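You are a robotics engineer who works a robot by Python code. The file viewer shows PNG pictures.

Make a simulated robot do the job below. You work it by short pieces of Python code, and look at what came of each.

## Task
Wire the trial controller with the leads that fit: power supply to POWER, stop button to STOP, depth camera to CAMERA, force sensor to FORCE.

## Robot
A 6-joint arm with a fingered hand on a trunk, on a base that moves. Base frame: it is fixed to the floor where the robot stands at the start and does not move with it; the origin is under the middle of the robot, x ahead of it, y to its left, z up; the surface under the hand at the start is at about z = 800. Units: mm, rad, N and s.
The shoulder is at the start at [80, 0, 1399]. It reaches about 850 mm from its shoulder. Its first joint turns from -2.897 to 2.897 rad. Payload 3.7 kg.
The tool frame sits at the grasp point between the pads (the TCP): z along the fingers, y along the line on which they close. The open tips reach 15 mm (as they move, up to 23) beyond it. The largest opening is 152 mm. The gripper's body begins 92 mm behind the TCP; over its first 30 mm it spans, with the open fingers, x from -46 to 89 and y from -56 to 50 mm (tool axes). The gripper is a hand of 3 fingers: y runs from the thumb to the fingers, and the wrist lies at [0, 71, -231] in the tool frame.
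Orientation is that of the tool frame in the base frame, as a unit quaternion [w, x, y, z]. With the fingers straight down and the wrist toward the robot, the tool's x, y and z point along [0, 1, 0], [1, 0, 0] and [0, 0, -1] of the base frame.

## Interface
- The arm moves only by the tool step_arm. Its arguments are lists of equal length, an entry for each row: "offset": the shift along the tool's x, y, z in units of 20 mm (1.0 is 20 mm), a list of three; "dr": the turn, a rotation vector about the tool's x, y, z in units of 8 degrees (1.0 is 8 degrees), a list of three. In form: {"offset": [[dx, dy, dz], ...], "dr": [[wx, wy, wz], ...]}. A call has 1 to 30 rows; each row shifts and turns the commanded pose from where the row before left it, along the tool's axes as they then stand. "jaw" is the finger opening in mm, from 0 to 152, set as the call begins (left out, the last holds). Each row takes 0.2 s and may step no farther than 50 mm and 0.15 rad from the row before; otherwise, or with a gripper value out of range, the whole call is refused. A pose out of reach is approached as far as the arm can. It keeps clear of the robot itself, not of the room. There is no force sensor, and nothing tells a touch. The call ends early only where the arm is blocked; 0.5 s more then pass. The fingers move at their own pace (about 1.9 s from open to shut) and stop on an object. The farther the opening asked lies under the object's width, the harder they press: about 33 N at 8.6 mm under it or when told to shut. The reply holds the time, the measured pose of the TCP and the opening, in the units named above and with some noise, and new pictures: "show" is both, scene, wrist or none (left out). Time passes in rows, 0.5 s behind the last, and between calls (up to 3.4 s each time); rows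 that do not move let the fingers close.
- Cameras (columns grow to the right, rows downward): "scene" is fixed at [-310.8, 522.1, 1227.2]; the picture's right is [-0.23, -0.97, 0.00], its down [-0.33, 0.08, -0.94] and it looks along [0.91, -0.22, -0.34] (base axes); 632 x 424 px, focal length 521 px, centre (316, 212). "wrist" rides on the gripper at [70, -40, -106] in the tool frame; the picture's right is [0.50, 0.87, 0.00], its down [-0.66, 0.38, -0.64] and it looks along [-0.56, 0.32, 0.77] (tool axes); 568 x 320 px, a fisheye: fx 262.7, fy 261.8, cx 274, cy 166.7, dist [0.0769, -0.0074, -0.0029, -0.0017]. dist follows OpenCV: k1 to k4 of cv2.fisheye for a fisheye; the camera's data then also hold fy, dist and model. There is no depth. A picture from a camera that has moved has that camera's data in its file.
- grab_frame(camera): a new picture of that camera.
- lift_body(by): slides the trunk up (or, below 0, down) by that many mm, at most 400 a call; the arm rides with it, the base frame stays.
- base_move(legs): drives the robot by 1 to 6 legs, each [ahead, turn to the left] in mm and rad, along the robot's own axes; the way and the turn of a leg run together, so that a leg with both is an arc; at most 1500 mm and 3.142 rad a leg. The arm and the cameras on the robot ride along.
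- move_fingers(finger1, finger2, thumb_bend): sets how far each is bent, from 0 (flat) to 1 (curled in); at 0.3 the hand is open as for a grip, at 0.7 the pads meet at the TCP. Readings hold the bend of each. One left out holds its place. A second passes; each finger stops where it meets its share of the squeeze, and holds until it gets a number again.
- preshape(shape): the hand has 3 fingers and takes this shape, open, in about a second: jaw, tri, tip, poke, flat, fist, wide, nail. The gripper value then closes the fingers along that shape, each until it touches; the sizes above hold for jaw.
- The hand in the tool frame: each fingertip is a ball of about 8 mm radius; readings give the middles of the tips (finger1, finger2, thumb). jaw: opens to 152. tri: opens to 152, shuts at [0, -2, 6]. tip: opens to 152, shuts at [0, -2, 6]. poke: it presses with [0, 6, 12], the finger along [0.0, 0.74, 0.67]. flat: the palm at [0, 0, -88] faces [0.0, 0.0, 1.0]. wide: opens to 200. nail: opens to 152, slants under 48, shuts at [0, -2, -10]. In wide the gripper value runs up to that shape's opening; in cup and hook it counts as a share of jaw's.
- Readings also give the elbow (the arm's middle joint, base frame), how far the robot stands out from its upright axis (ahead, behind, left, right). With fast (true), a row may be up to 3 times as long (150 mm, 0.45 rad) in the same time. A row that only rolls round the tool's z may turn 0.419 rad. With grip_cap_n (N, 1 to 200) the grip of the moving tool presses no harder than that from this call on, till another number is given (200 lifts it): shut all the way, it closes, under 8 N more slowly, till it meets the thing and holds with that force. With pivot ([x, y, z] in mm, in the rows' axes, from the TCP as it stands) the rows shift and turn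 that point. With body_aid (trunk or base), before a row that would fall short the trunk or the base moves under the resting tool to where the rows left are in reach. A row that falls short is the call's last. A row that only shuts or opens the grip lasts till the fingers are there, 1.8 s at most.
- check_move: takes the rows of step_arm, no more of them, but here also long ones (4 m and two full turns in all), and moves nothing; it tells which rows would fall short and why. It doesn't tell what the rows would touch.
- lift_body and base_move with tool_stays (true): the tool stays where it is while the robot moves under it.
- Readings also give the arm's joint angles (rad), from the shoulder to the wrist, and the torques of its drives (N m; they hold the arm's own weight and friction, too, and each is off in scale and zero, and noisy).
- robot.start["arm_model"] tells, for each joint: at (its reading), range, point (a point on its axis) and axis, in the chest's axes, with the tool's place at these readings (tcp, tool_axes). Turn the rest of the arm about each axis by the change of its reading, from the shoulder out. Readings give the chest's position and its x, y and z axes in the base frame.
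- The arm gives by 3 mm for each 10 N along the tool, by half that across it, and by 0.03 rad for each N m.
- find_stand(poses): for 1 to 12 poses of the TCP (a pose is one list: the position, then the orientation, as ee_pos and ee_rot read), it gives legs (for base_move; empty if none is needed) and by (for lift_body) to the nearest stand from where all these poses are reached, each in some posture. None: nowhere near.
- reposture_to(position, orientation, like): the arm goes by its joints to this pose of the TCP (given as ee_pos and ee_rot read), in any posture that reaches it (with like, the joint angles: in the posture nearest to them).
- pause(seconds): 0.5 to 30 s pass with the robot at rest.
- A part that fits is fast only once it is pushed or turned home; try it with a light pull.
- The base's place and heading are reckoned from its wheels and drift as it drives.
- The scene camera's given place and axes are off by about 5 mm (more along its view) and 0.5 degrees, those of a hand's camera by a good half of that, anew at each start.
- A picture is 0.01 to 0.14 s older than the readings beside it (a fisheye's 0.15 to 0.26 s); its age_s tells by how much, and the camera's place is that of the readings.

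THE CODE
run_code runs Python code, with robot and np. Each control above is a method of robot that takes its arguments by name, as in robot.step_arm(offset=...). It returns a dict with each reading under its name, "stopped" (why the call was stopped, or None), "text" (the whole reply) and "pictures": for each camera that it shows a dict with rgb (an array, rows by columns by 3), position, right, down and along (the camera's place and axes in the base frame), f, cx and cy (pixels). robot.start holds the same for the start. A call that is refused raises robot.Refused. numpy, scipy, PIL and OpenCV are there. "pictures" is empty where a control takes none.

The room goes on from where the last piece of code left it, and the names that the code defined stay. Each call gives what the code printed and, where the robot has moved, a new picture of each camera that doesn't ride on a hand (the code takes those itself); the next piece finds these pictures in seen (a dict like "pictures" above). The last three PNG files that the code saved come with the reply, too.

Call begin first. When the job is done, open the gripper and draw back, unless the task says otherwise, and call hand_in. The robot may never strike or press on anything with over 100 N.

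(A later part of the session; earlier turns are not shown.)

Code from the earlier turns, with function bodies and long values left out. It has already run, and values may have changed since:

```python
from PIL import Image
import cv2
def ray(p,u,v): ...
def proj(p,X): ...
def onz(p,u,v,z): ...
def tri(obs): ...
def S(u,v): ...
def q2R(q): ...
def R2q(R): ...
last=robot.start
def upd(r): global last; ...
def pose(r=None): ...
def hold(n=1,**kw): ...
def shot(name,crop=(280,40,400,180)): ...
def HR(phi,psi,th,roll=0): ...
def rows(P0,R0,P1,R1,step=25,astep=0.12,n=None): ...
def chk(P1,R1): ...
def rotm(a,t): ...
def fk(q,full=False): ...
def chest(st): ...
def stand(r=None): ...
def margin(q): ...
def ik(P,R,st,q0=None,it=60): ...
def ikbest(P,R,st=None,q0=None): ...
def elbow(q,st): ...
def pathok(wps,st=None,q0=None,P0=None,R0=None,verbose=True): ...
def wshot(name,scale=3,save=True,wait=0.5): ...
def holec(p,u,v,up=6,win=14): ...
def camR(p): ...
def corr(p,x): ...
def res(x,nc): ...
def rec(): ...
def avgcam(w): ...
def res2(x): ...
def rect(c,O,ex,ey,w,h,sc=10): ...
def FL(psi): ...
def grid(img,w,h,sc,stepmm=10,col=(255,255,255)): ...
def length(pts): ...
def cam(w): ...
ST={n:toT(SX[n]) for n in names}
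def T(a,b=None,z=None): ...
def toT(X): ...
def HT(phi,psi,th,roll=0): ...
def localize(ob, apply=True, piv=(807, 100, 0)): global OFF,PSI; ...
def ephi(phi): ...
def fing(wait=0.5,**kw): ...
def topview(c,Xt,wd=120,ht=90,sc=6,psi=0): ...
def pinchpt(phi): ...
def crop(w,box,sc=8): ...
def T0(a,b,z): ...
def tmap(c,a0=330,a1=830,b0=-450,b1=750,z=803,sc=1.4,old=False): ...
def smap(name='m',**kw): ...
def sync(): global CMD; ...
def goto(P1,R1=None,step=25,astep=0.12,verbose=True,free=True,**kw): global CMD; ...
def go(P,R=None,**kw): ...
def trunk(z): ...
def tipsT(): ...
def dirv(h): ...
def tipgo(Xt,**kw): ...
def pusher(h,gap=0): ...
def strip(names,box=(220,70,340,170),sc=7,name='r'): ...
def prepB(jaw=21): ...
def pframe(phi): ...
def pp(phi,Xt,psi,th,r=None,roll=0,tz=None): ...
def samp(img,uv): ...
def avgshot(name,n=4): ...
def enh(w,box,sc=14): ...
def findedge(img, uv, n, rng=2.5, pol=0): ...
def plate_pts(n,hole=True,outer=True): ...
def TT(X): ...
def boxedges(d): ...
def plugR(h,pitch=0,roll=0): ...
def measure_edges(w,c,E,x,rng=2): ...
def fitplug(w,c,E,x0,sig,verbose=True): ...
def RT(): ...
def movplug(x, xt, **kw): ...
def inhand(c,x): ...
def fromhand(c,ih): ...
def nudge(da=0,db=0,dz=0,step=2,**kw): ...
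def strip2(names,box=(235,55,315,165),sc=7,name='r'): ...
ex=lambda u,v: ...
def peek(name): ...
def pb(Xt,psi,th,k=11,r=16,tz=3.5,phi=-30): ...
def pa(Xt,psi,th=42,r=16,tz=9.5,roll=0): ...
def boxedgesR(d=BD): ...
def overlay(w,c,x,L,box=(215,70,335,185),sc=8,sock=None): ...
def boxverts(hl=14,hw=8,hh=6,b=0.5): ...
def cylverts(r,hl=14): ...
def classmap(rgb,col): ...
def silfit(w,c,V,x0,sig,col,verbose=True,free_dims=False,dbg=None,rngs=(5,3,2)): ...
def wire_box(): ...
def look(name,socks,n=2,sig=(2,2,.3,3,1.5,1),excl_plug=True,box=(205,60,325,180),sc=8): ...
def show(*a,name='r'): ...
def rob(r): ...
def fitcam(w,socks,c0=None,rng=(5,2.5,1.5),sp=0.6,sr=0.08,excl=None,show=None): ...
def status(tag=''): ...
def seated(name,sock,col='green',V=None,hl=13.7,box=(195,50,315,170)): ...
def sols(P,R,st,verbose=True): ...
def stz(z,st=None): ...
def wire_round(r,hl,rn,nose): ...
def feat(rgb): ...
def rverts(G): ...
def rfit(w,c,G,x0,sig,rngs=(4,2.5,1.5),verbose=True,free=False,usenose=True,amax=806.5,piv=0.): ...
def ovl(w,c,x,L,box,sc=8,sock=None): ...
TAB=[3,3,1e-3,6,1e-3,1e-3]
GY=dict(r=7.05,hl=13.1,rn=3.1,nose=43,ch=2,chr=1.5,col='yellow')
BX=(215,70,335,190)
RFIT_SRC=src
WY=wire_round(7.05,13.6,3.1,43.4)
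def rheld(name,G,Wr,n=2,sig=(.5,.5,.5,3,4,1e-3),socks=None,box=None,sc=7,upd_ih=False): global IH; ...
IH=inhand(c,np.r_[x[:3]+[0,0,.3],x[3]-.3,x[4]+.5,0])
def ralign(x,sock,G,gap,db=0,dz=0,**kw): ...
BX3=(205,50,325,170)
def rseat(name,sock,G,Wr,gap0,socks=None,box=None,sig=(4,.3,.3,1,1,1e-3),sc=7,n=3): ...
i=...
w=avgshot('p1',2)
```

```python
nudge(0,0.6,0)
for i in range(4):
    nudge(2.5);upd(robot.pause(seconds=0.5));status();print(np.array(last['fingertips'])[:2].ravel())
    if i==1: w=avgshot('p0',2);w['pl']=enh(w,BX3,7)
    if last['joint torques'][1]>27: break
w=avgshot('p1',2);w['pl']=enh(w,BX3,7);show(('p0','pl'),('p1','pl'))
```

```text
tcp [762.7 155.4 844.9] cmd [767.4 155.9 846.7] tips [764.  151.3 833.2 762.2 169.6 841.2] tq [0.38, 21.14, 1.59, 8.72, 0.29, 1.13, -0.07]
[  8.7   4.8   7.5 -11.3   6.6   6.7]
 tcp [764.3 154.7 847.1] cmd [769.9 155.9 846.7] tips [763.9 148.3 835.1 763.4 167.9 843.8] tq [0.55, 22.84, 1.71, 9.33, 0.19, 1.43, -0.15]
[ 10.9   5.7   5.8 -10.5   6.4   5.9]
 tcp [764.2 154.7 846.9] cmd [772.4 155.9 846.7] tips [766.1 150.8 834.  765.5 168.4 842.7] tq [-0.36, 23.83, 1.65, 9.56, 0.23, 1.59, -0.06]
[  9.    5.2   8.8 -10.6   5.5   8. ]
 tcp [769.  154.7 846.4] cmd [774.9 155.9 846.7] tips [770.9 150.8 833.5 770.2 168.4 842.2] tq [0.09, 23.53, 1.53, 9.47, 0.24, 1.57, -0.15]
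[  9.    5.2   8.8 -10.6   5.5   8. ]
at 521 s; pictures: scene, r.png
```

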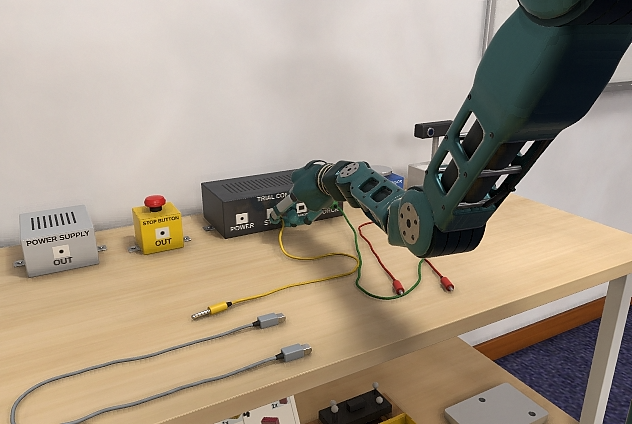

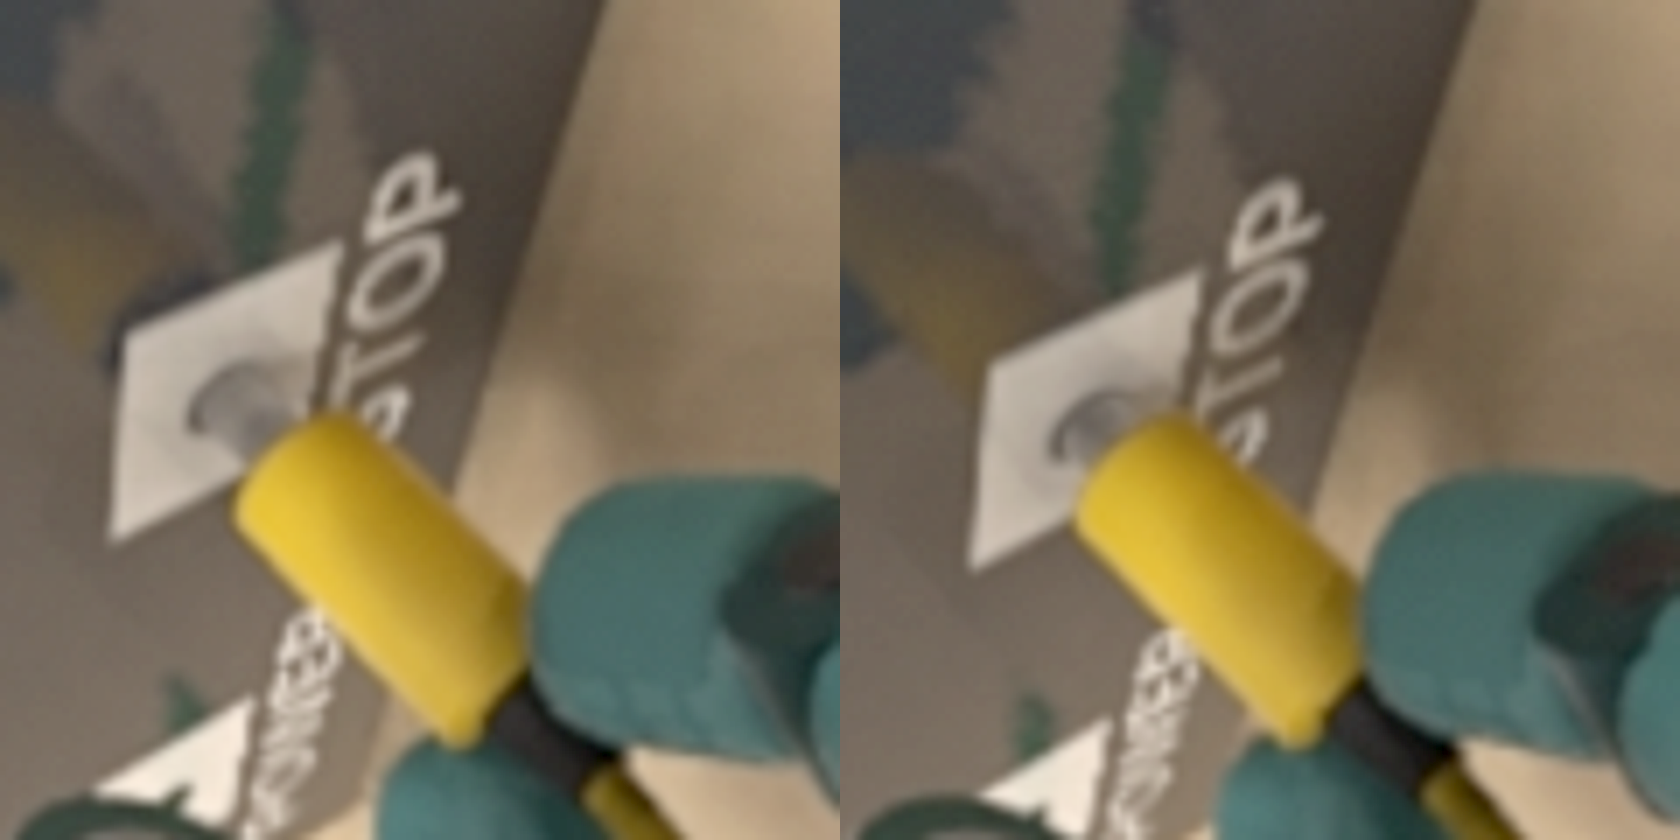

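```python
for i in range(4):
    nudge(2.5);upd(robot.pause(seconds=0.5));status();print(np.array(last['fingertips'])[:2].ravel())
    if i==1: w=avgshot('p0',2);w['pl']=enh(w,BX3,7)
    if last['joint torques'][1]>27.5: break
w=avgshot('p1',2);w['pl']=enh(w,BX3,7);show(('p0','pl'),('p1','pl'))
```

```text
tcp [770.3 154.4 846.3] cmd [777.4 155.9 846.7] tips [771.9 148.6 833.8 771.5 168.1 842.1] tq [0.1, 23.41, 1.38, 9.56, 0.31, 1.4, -0.12]
[ 10.6   4.6   7.7 -10.6   5.5   8. ]
 tcp [773.4 155.5 846.7] cmd [779.9 155.9 846.7] tips [774.3 150.4 833.7 774.7 169.2 842.5] tq [-0.02, 22.95, 1.41, 9.62, 0.31, 1.38, -0.1]
[ 10.2   5.7   7.8 -10.6   5.5   8. ]
 tcp [775.8 154.3 845.2] cmd [782.4 155.9 846.7] tips [777.6 150.1 833.3 777.  168.  841. ] tq [-0.06, 23.62, 1.51, 8.81, 0.18, 1.45, -0.13]
[  8.9   4.6   7.9 -10.6   5.5   8. ]
 tcp [776.4 156.4 845.9] cmd [784.9 155.9 846.7] tips [775.4 149.4 833.4 776.3 170.5 842. ] tq [1.08, 26.4, 1.45, 9.84, 0.24, 1.86, -0.26]
[ 11.7   6.2   5.6 -11.1   6.3   7.1]
at 527 s; pictures: scene, r.png
```

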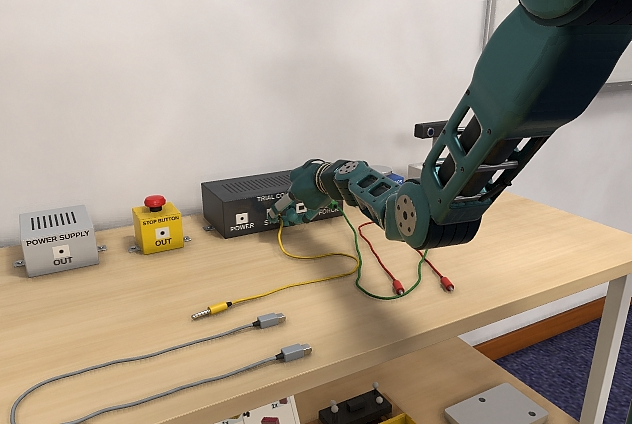

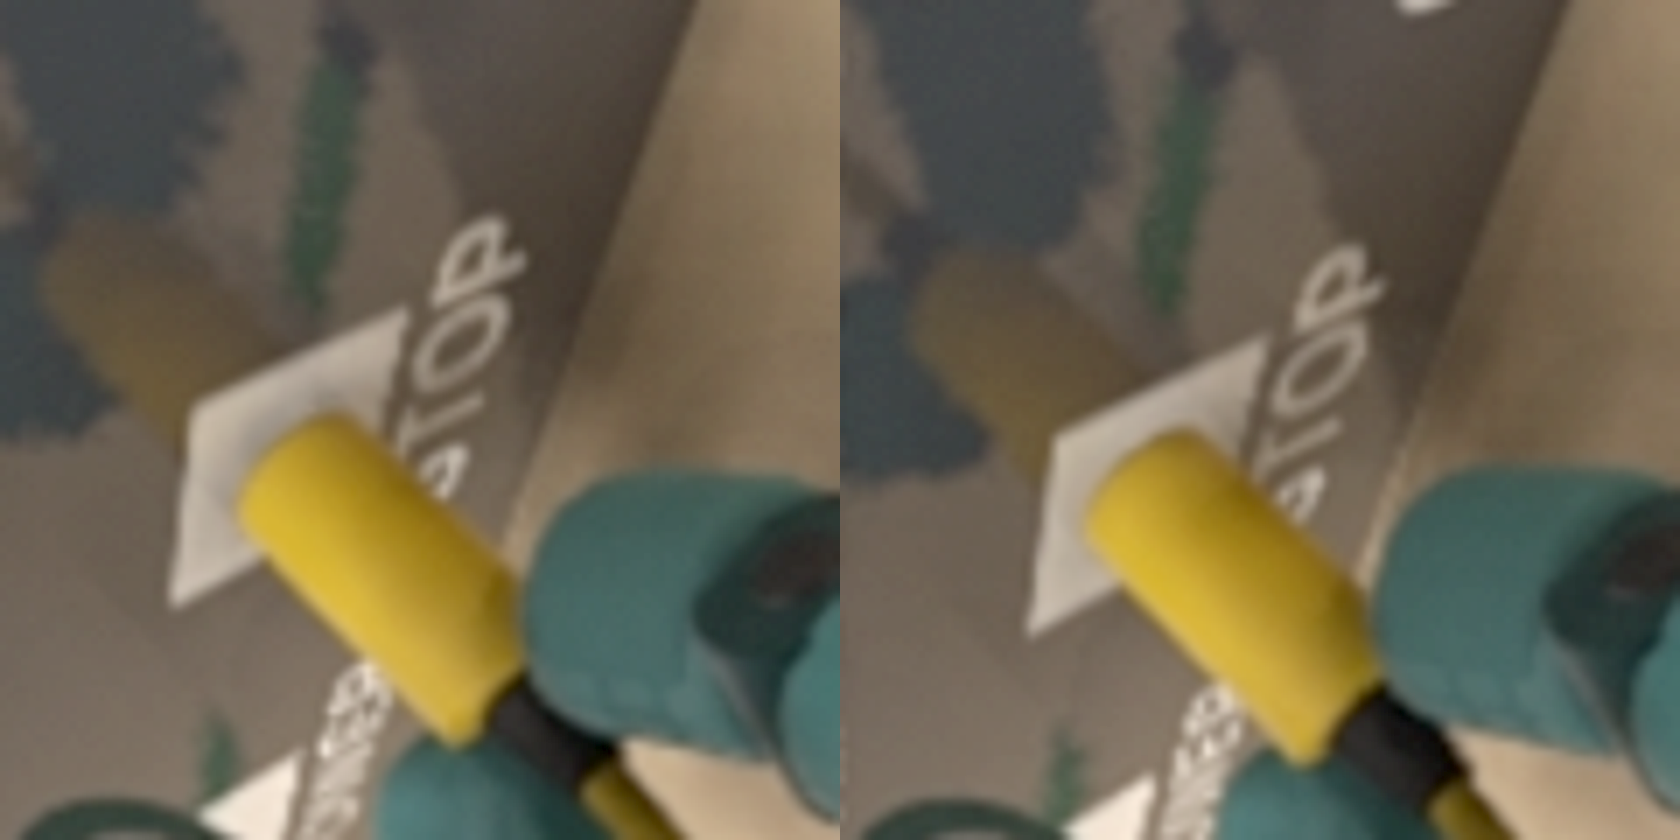

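```python
nudge(-12,step=3);fing(finger1=0.58,finger2=0.58)
go(*pa((765,159.3,843),0,roll=25),step=5,free=False)
w,c,x=rseat('y21','stop',GY,WY,0.5,['stop','power'],box=(195,40,315,160));show(('y21','ov'),('y21','pl'))
```

```text
bend [0.57, 0.57, 1.0] tips [[28.9, 17.1, 5.6], [-28.9, 16.0, 6.6], [0.4, 29.4, -40.1]] r [33.58 33.03 29.4 ]
at [762.7 152.2 854.1] err [-1.9 -1.9 -0.1] aerr [ 0.1  0.2 -0.2] q [ 0.19  0.46  0.    1.18  0.87 -0.31  2.7 ]
y21 (37, 0.2, array([ 1.01, -0.11,  0.78])) gap -0.0 [-13.6   0.2  -0.2] [ 0.4 -0.4]
at 532 s; pictures: scene, r.png
```

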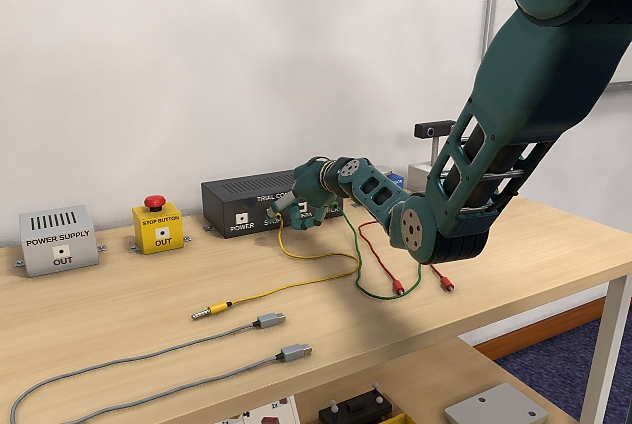

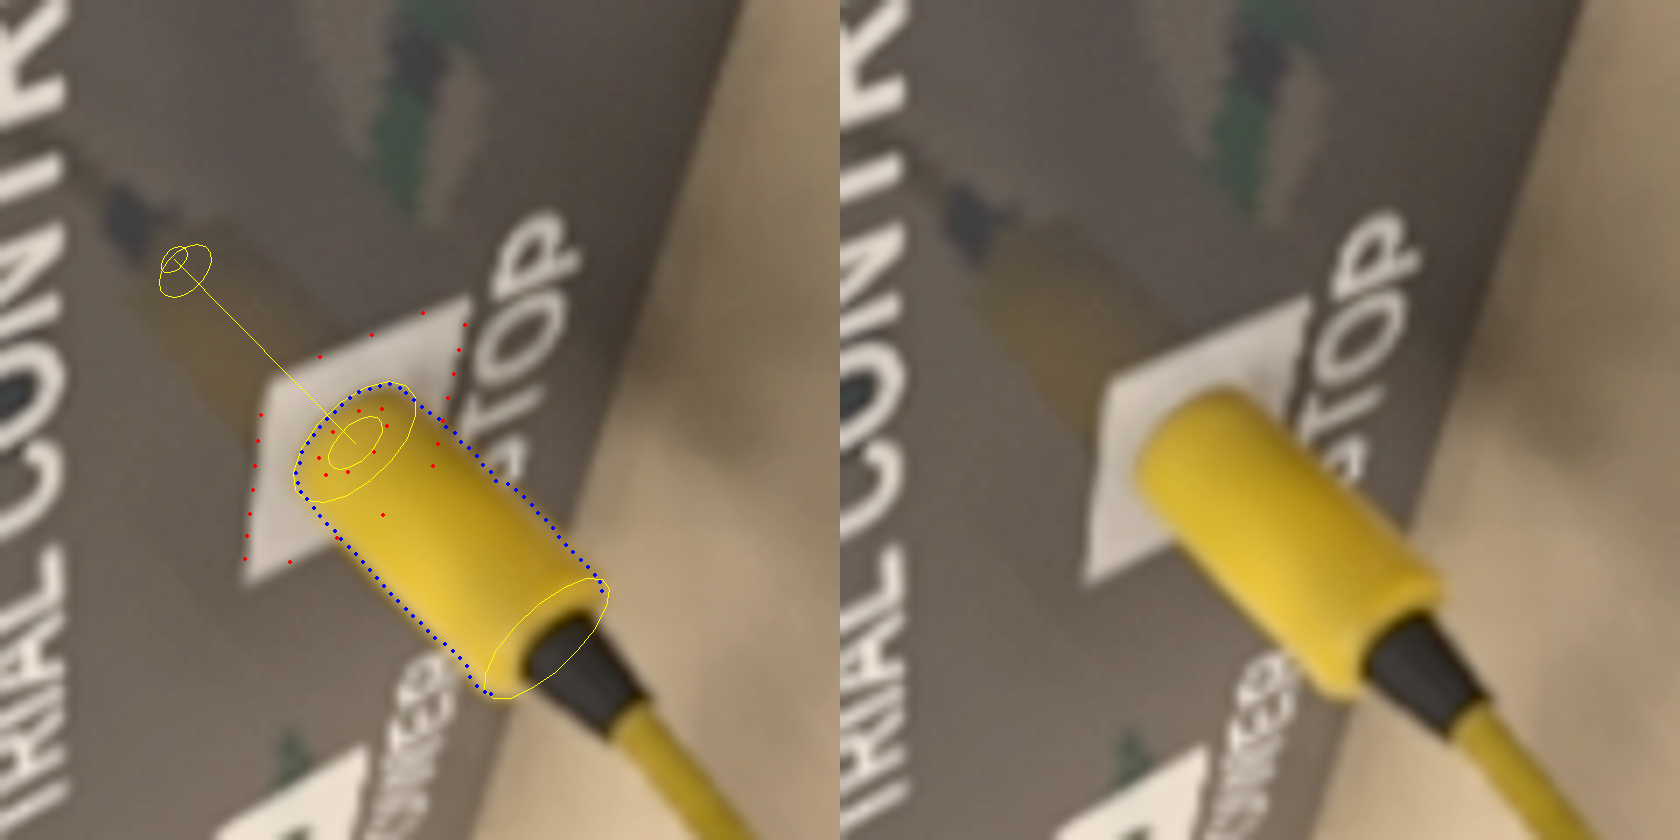

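```python
wps=[pa((735,159,880),5,roll=25),pa((640,230,980),38,roll=12)]
for p in wps: go(*p)
trunk(1390)
P=(T(600,280,1030),HT(-30,0,30))
go(*P)
fing(finger1=0.3,finger2=0.3,wait=0)
w=wshot('a1');tmap(cam(w),330,830,-200,700,803,1.7).save('t.png')
smap('m')
```

```text
at [731.4 152.6 890.9] err [-3.7 -1.2 -0.3] aerr [-0.   0.  -0.2] q [ 0.24  0.39  0.    1.44  0.8  -0.53  2.81]
at [638.5 228.1 992.3] err [-2.8  0.4  0.2] aerr [-0.5 -0.1 -0.3] q [ 0.27  0.4   0.    1.88  1.03 -1.21  2.62]
trunk 1387.1 None elbow [ 242.  149. 1066.]
at [ 600.2  281.7 1030.4] err [0.2 1.7 0.4] aerr [ 0.2 -0.   0.1] q [-0.1   0.25  0.    2.04  0.52 -1.36  2.17]
bend [0.33, 0.32, 1.0] tips [[68.2, 39.2, 7.4], [-69.6, 40.6, 6.8], [-0.1, 29.4, -42.5]] r [78.66 80.58 29.4 ]
at 540 s; pictures: scene, a1.png, t.png, m.png
```

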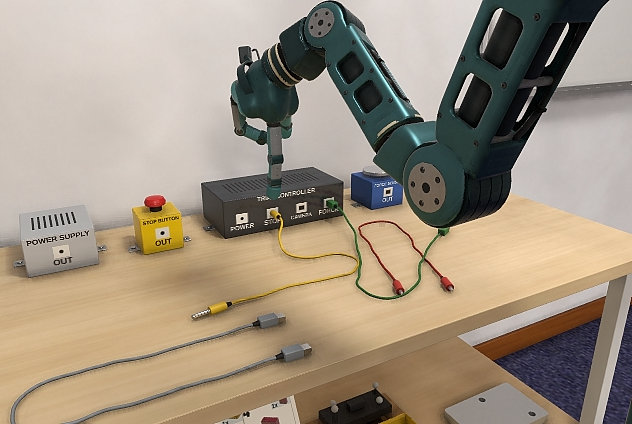

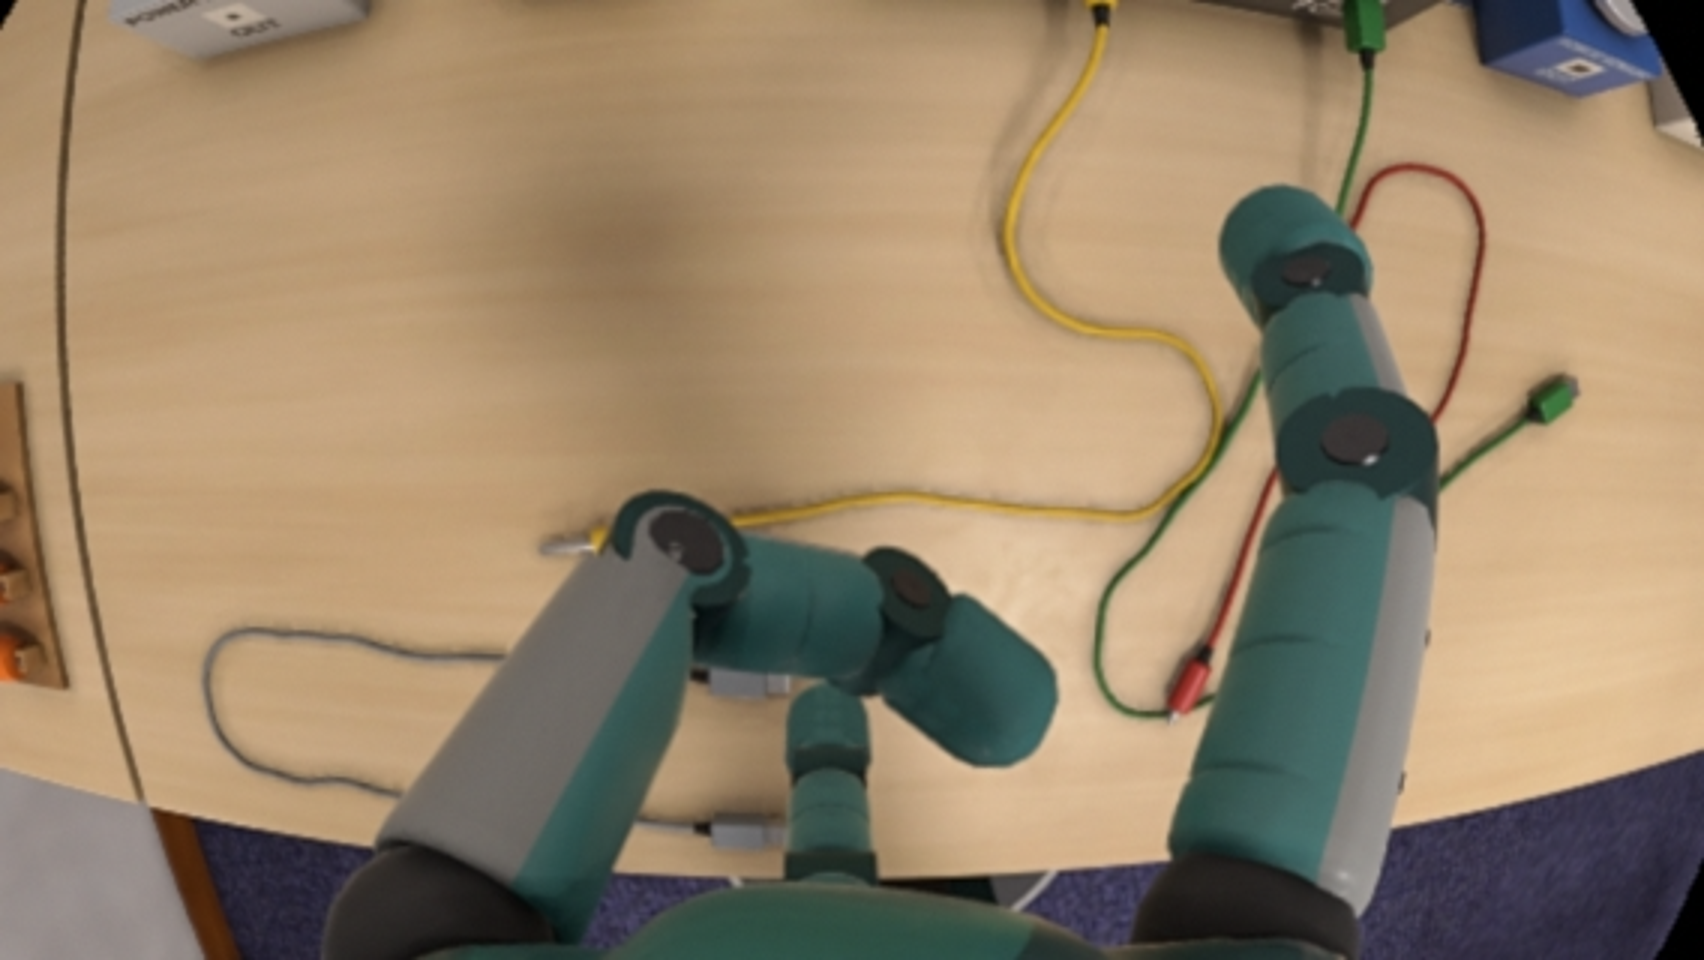

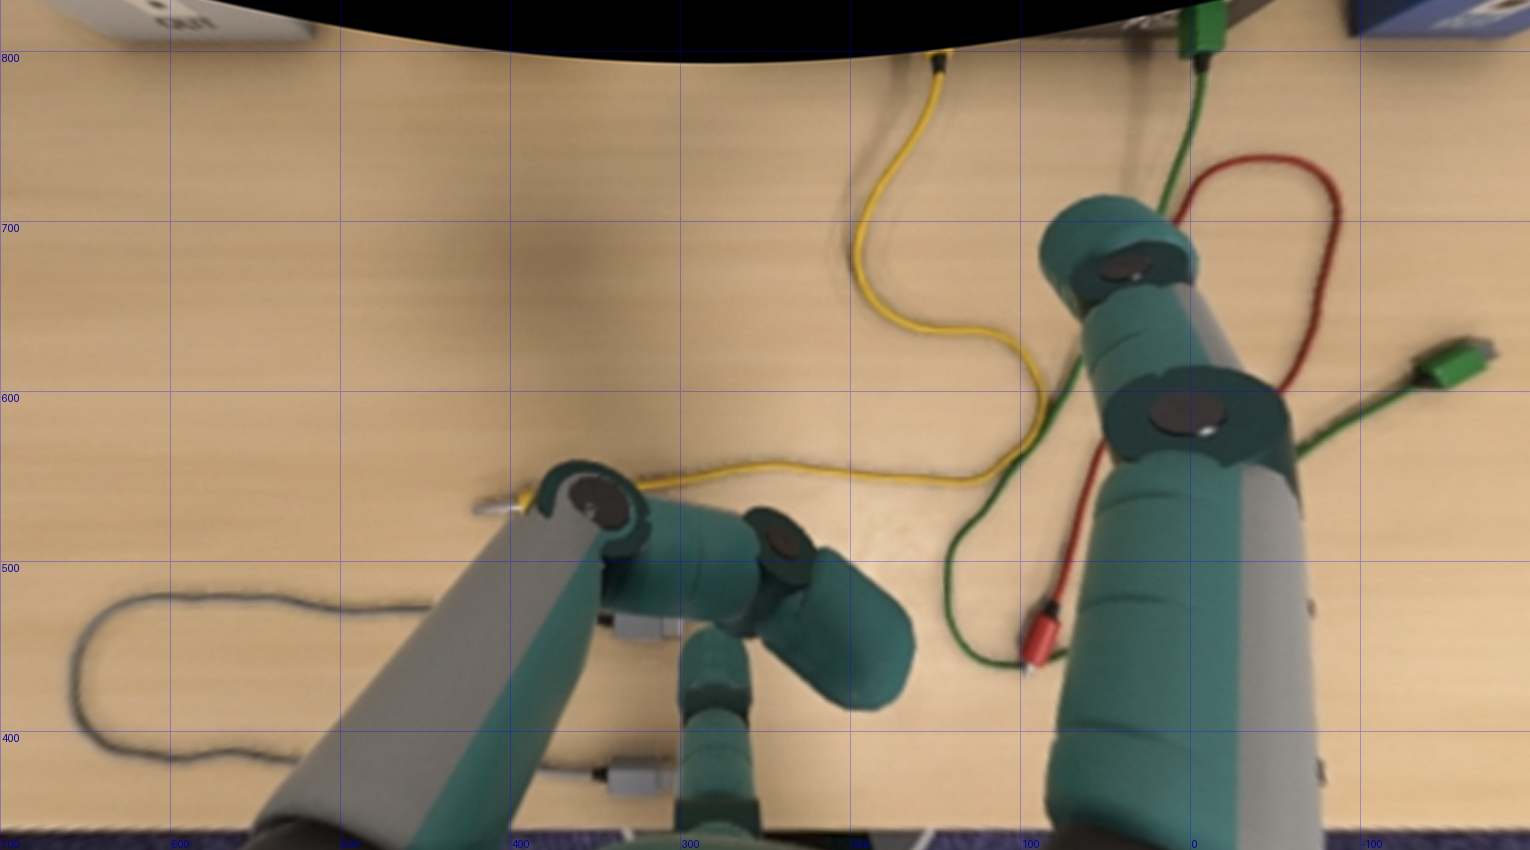

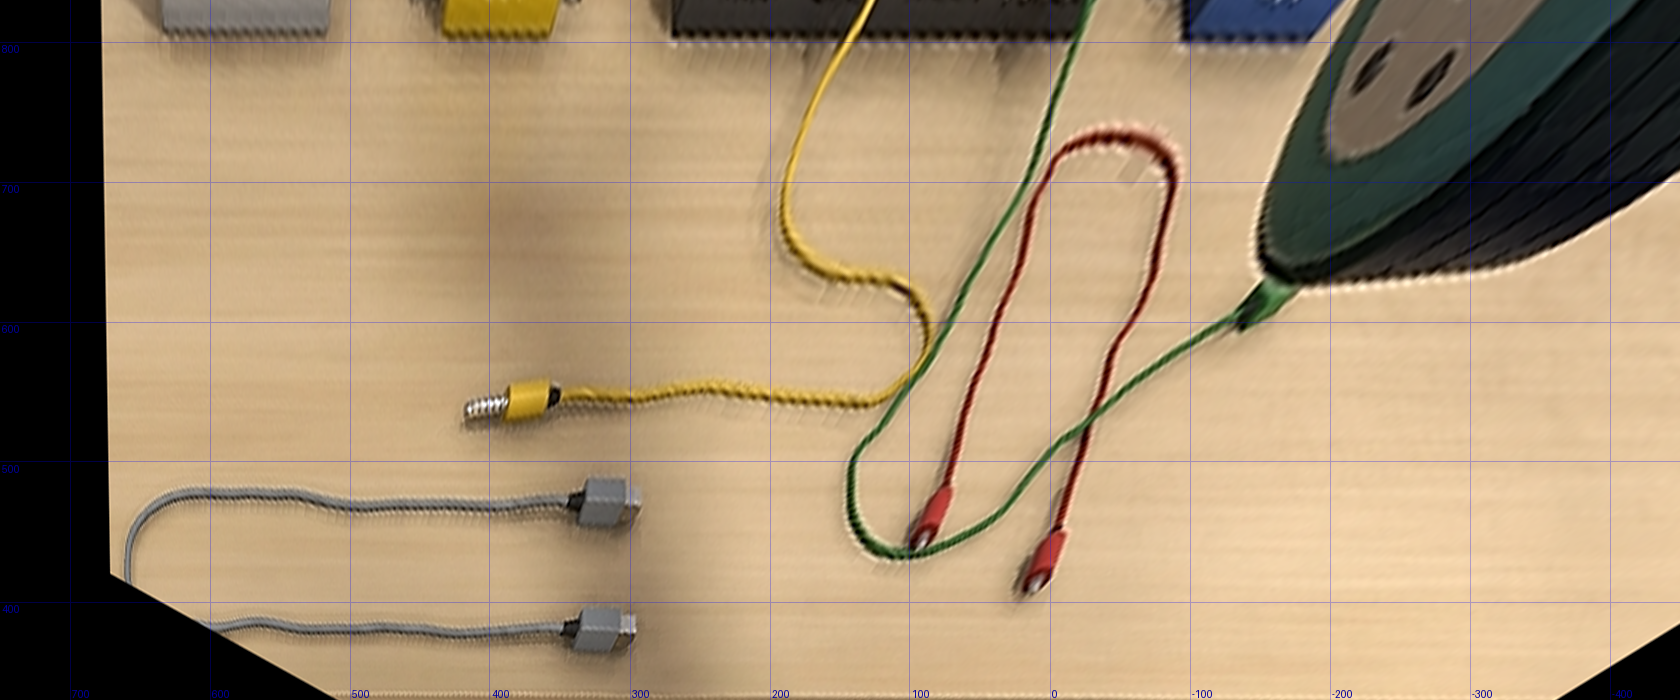

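```python
print({k:v for k,v in last.items() if k not in('text','pictures')})
fing(finger1=0.58,finger2=0.58,wait=0)
wps=[pa((600,330,990),60),pa((538,372,900),97)]
pathok(wps);pathok(wps+[pa((538,372,808),97)],st=stz(1260),q0=last['joint angles'])
```

```text
{'stopped': None, 'clock': 540.1, 'ee_pos': [511.7, 428.9, 1030.4], 'ee_rot': [-0.1, 0.958, -0.127, 0.238], 'finger_gap': 74.2, 'shape': 'fingers', 'bend': [0.3, 0.3, 1.0], 'fingertips': [[73.3, 42.0, 5.6], [-73.1, 41.9, 5.9], [-0.4, 27.4, -43.3]], 'joint angles': [-0.099, 0.25, 0.0, 2.042, 0.52, -1.361, 2.176], 'joint torques': [-0.47, 12.71, 1.83, 7.27, 0.35, 0.51, -0.1], 'elbow': [181.3, 247.2, 1067.8], 'trunk travel left (down, up)': [-751.0, 89.0], 'robot x, y, heading': [-5.7, 182.3, 0.272], 'stands out': [616.0, 268.0, 304.0, 304.0], 'chest position': [-5.2, 187.4, 1387.1], 'chest axes': [[0.9648, 0.2631, 0.0], [-0.2631, 0.9648, 0.0], [0.0, 0.0001, 1.0]]}
bend [0.57, 0.56, 1.0] tips [[29.4, 17.4, 7.2], [-29.7, 16.1, 7.2], [-0.4, 27.4, -43.3]] r [34.16 33.78 27.4 ]
  q [ 0.09  0.26  0.    1.67  1.27 -1.22  2.02] worst 0.0 margin 0.54 jump 0.08 elbow [ 240.  171. 1066.] min 1065
  q [ 0.04  0.48  0.    0.98  1.41 -1.71  1.44] worst 0.0 margin 0.3 jump 0.1 elbow [ 307.  175. 1101.] min 1065
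  q [ 0.09  0.42  0.    1.95  1.15 -1.37  2.45] worst 0.0 margin 0.28 jump 0.36 elbow [290. 167. 963.] min 963
  q [ 0.04  0.48  0.    1.47  1.5  -1.77  1.93] worst 0.0 margin 0.24 jump 0.36 elbow [307. 175. 973.] min 962
  q [ 0.04  0.46  0.    1.15  1.44 -1.73  1.59] worst 0.0 margin 0.24 jump 0.36 elbow [301. 175. 969.] min 962
at 541 s; pictures: scene
```

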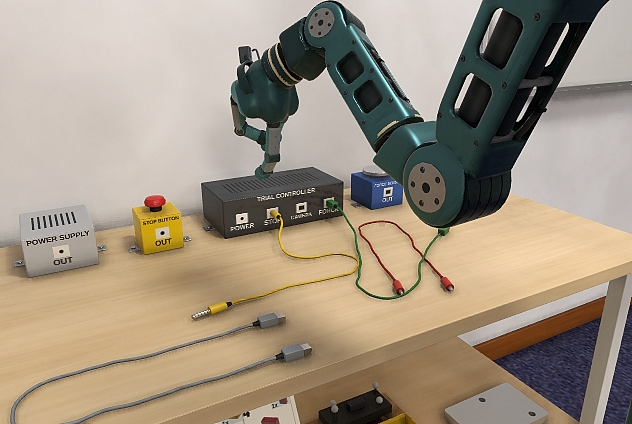

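```python
for p in wps: go(*p)
trunk(1265)
go(*pa((538,370,850),97))
w=avgshot('z0',3);c=cam(w)
tmap(c,480,620,300,450,807.8,5).save('t.png')
x=rfit(w,c,GY,[536,374,807.8,98,0,0],TAB,rngs=(8,5,2.5,1.5))
Image.fromarray(ovl(w,c,x,WY,(245,75,365,195),7)).save('r.png')
```

```text
at [ 599.4  329.2 1002.6] err [-0.4 -0.5  0.2] aerr [-0.  -0.   0.1] q [ 0.09  0.26  0.    1.67  1.27 -1.22  2.02]
at [538.3 372.6 914.4] err [0.2 1.  2. ] aerr [ 0.3 -0.1  0.3] q [ 0.04  0.48  0.    0.97  1.42 -1.71  1.42]
trunk 1267.8 None elbow [303. 175. 983.]
at [536.6 368.3 860.9] err [-1.4 -1.2 -1.5] aerr [-0.1 -0.  -0.3] q [ 0.04  0.45  0.    1.29  1.46 -1.75  1.72]
rfit [536.51 375.51 807.8   98.73  -0.    -0.  ] n 47 47 mad 0.11
at 549 s; pictures: scene, t.png, r.png
```

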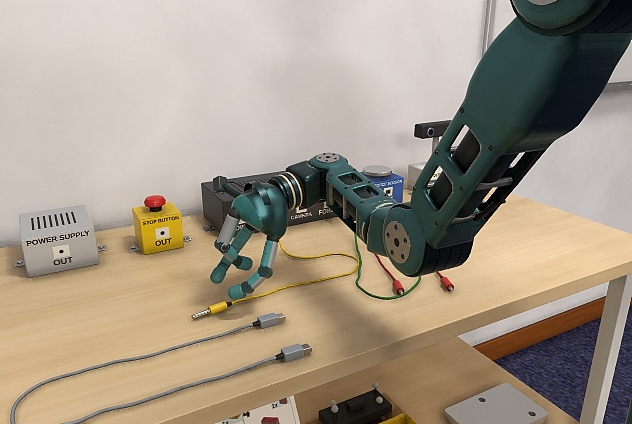

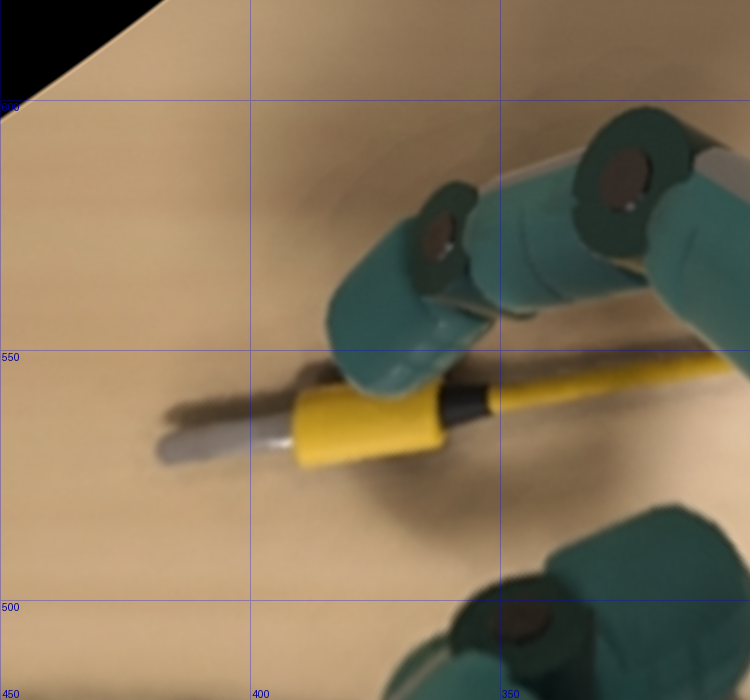

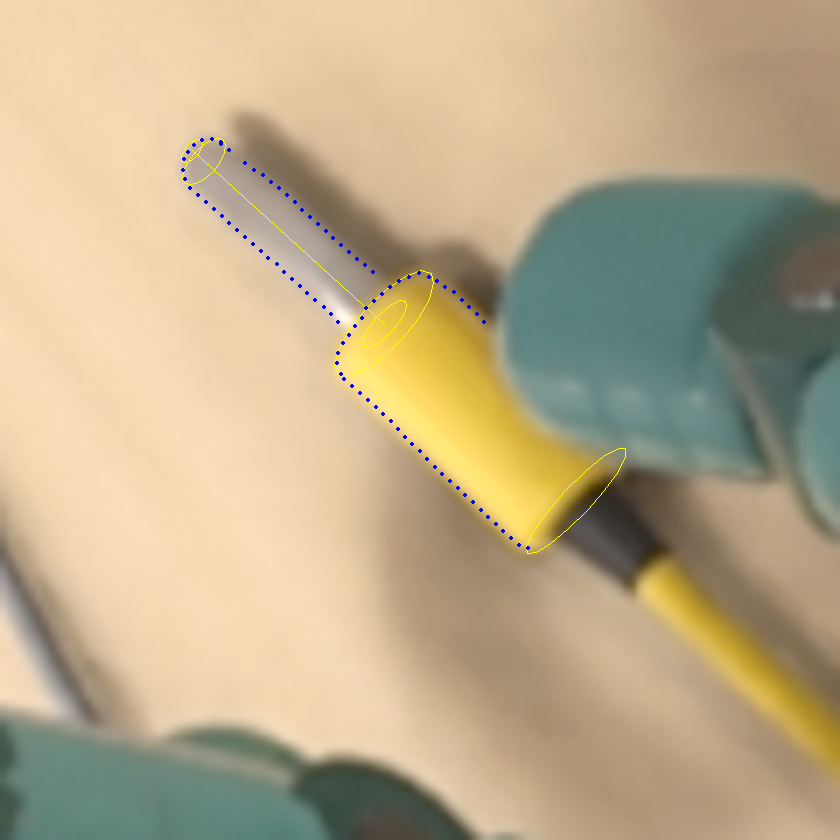

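```python
def rpick(x,G,Wr,name,back=1.5,pf=None,zc=808.2,b1=0.675,b2=0.71):
    global IH
    pf=pf or (lambda X,h:pa(X,h))
    C=x[:3]-back*dirv(x[3]);h=x[3]
    fing(finger1=0.62,finger2=0.62,wait=0)
    go(*pf((C[0],C[1],825),h),verbose=False);go(*pf((C[0],C[1],812),h),step=5,verbose=False)
    fing(finger1=0.645,finger2=0.645)
    w=avgshot(name+'a',2);c=cam(w);x=rfit(w,c,G,x,TAB);status()
    C=x[:3]-back*dirv(x[3]);P,R=pf((C[0],C[1],812),h);e=toT(P)-toT(w['P']);print('err',e.round(1))
    nudge(e[0]*.8,e[1]*.8,zc-812+e[2]*.5,step=3);status()
    fing(finger1=b1,finger2=b1,wait=0);fing(finger1=b2,finger2=b2);status()
    w=avgshot(name,3);c=cam(w);x=rfit(w,c,G,x,TAB);IH=inhand(c,x)
    w['ov']=ovl(w,c,x,Wr,BX,7);w['pl']=enh(w,BX,7);return w,c,x
w,c,x=rpick(x,GY,WY,'z1');show(('z1','ov'),('z1','pl'))
```

```text
bend [0.62, 0.62, 0.99] tips [[20.5, 12.2, 6.1], [-19.8, 12.3, 6.9], [0.0, 29.8, -40.3]] r [23.86 23.31 29.8 ]
bend [0.64, 0.64, 0.99] tips [[16.5, 9.4, 6.2], [-16.7, 10.2, 7.1], [0.9, 30.1, -39.5]] r [18.99 19.57 30.11]
rfit [537.34 375.18 807.8   98.74  -0.    -0.  ] n 61 56 mad 0.17 
 tcp [537.5 373.3 823.3] cmd [537.  373.5 824.2] tips [554.3 372.9 812.4 521.4 368.  811.2] tq [-0.56, 16.39, 1.27, 6.78, 0.89, -0.15, -0.01]
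err [0.1 0.  1.1]
 tcp [535.8 374.5 819.9] cmd [537.1 373.5 820.9] tips [552.5 374.1 809.  518.9 368.5 809.2] tq [-0.63, 16.0, 1.49, 6.44, 0.68, -0.14, -0.04]
bend [0.65, 0.7, 1.0] tips [[16.5, 9.4, 6.2], [-9.5, 5.3, 5.9], [0.9, 30.1, -39.5]] r [18.99 10.88 30.11]
bend [0.64, 0.69, 1.0] tips [[15.4, 8.6, 9.2], [-8.8, 4.8, 8.2], [-0.1, 29.9, -39.4]] r [17.64 10.02 29.9 ]
 tcp [535.6 373.1 822.7] cmd [537.1 373.5 820.9] tips [550.9 375.1 810.1 526.6 373.7 813.4] tq [-0.92, 13.94, 1.28, 5.67, 0.15, 0.17, -0.18]
rfit [537.8  374.48 807.8   99.08  -0.    -0.  ] n 7 24 mad 0.28
at 558 s; pictures: scene, r.png
```

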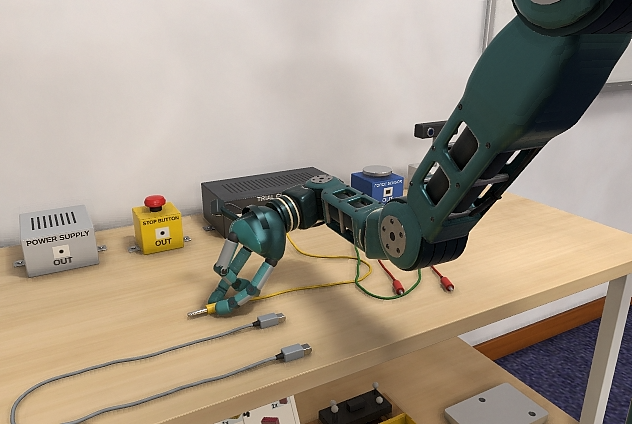

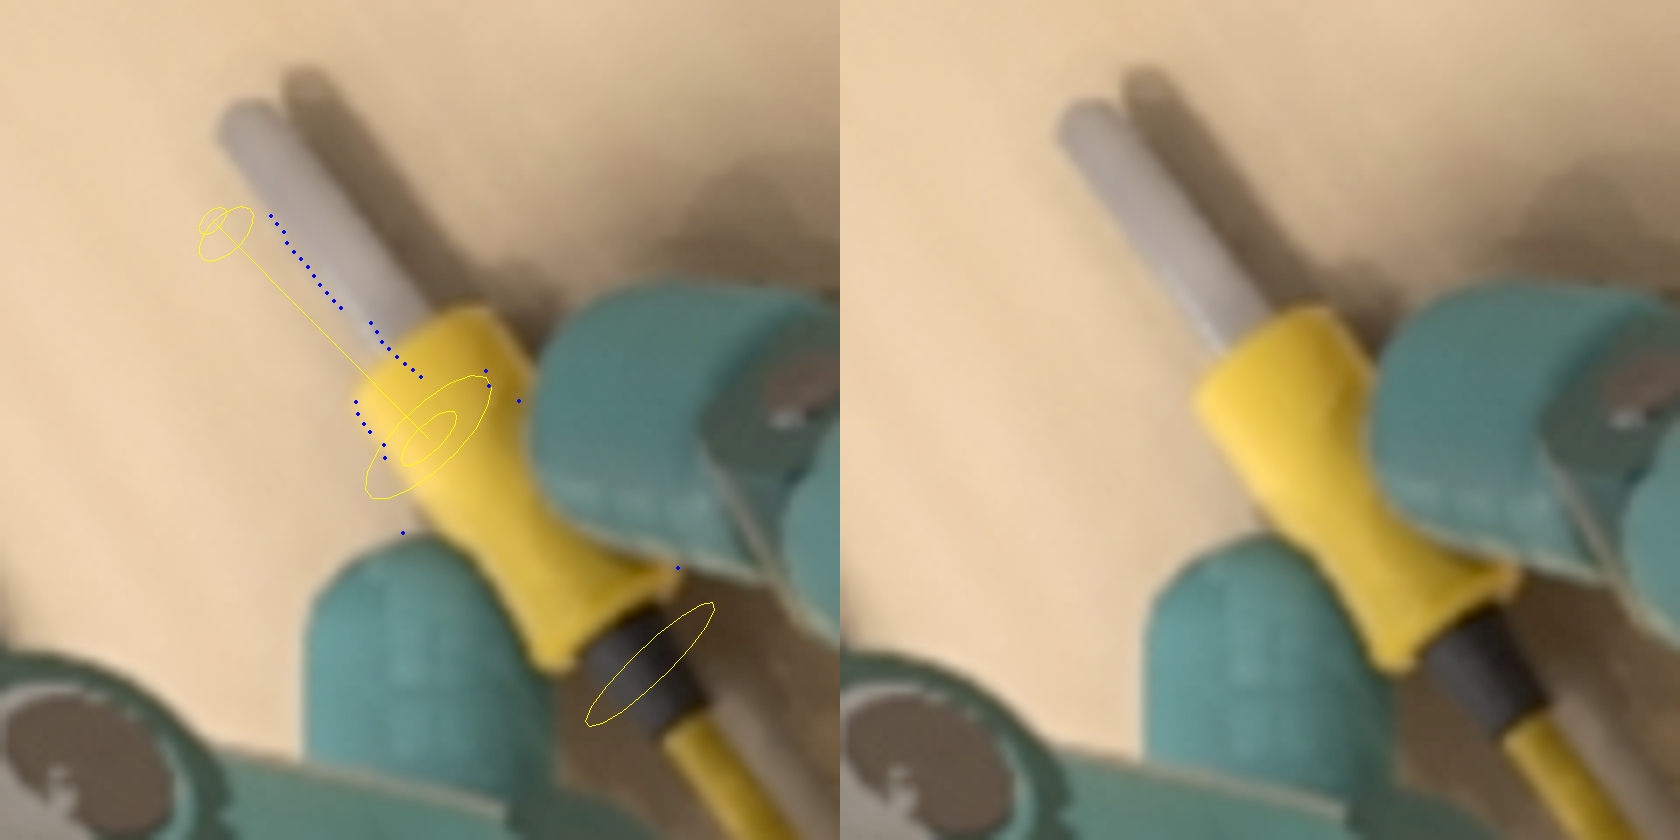

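```python
fing(finger1=0.63,finger2=0.63);nudge(dz=5,step=3);fing(finger1=0.62,finger2=0.62)
w=avgshot('z2',2);c=cam(w);x=rfit(w,c,GY,x+[2,6,0,-6,0,0],[6,6,1e-3,10,1e-3,1e-3],rngs=(12,8,5,2.5,1.5));status()
Image.fromarray(ovl(w,c,x,WY,(215,50,335,190),7)).save('r.png')
```

```text
bend [0.64, 0.63, 1.0] tips [[15.5, 9.1, 9.3], [-17.4, 10.3, 10.0], [-0.2, 29.9, -38.8]] r [17.97 20.22 29.9 ]
bend [0.62, 0.62, 1.0] tips [[20.1, 12.4, 5.5], [-19.7, 11.9, 7.1], [-0.6, 30.5, -39.2]] r [23.62 23.02 30.51]
rfit [536.69 378.14 807.8   86.46  -0.    -0.  ] n 42 21 mad 0.4 
 tcp [534.5 374.4 824.3] cmd [537.1 373.5 825.9] tips [555.2 371.9 811.9 515.6 367.4 811.1] tq [-0.49, 15.91, 1.62, 6.83, 0.91, -0.16, -0.02]
at 563 s; pictures: scene, r.png
```

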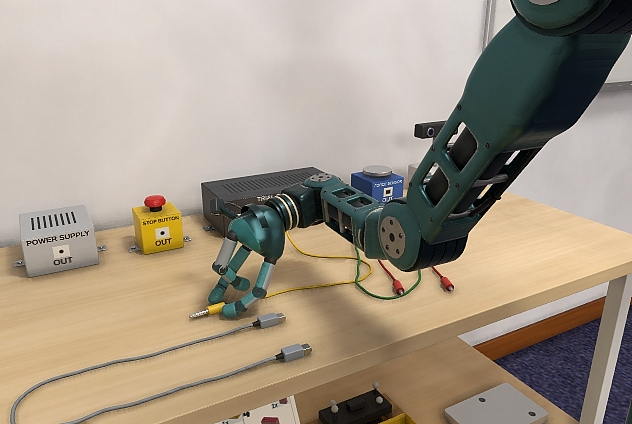

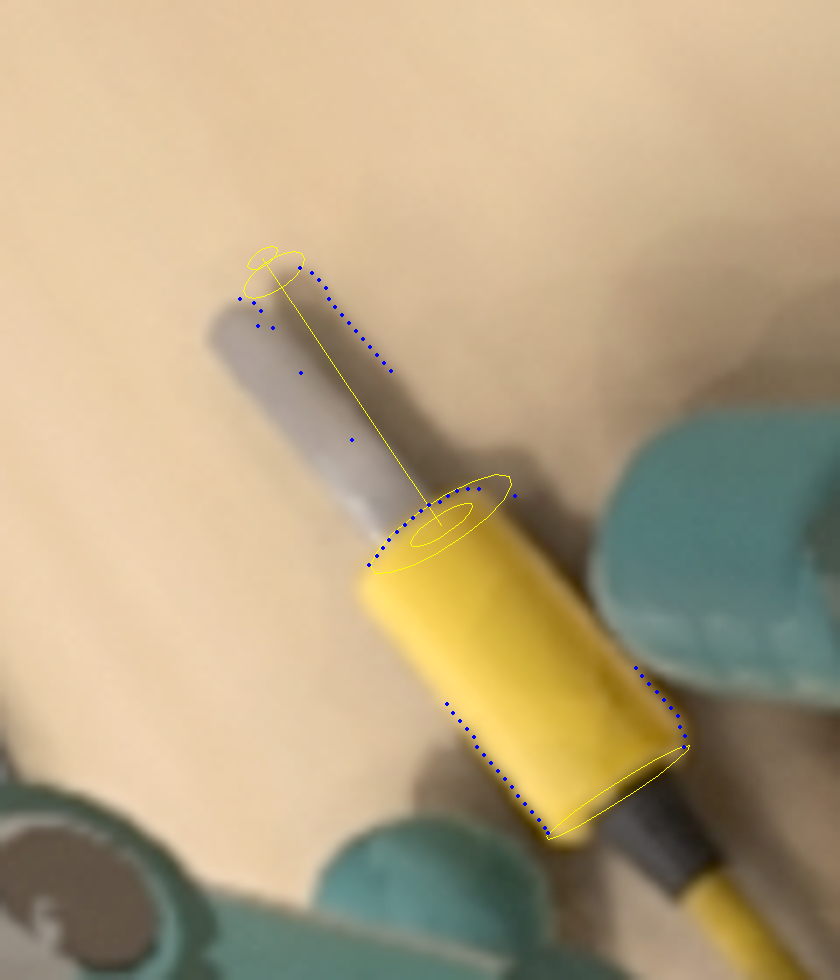

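```python
src=RFIT_SRC.replace("    w['edges']=TG\n","    w['edges']=TG;w['score']=int((np.abs(s_.fun[:len(Pm)])*.35<0.5).sum())\n");exec(src);RFIT_SRC=src
def rfind(w,c,G,x0,sig=None,dh=(0,-7,7),dp=((0,0),(4,0),(-4,0),(0,4),(0,-4))):
    best=None;x0=np.array(x0,float)
    for h_ in dh:
        for da,db in dp:
            try: x=rfit(w,c,G,x0+[da,db,0,h_,0,0],sig or [6,6,1e-3,10,1e-3,1e-3],rngs=(5,3,1.5),verbose=False)
            except Exception as e: continue
            if best is None or w['score']>best[0]: best=(w['score'],x)
    x=rfit(w,c,G,best[1],sig or TAB,rngs=(2,1.5));print('score',w['score']);return x
x=rfind(w,c,GY,[536,378,807.8,94,0,0])
Image.fromarray(ovl(w,c,x,WY,(215,50,335,190),6)).save('r.png')
```

```text
rfit [535.66 378.07 807.8   94.08  -0.    -0.  ] n 75 55 mad 0.16 
score 124
at 563 s; pictures: r.png
```

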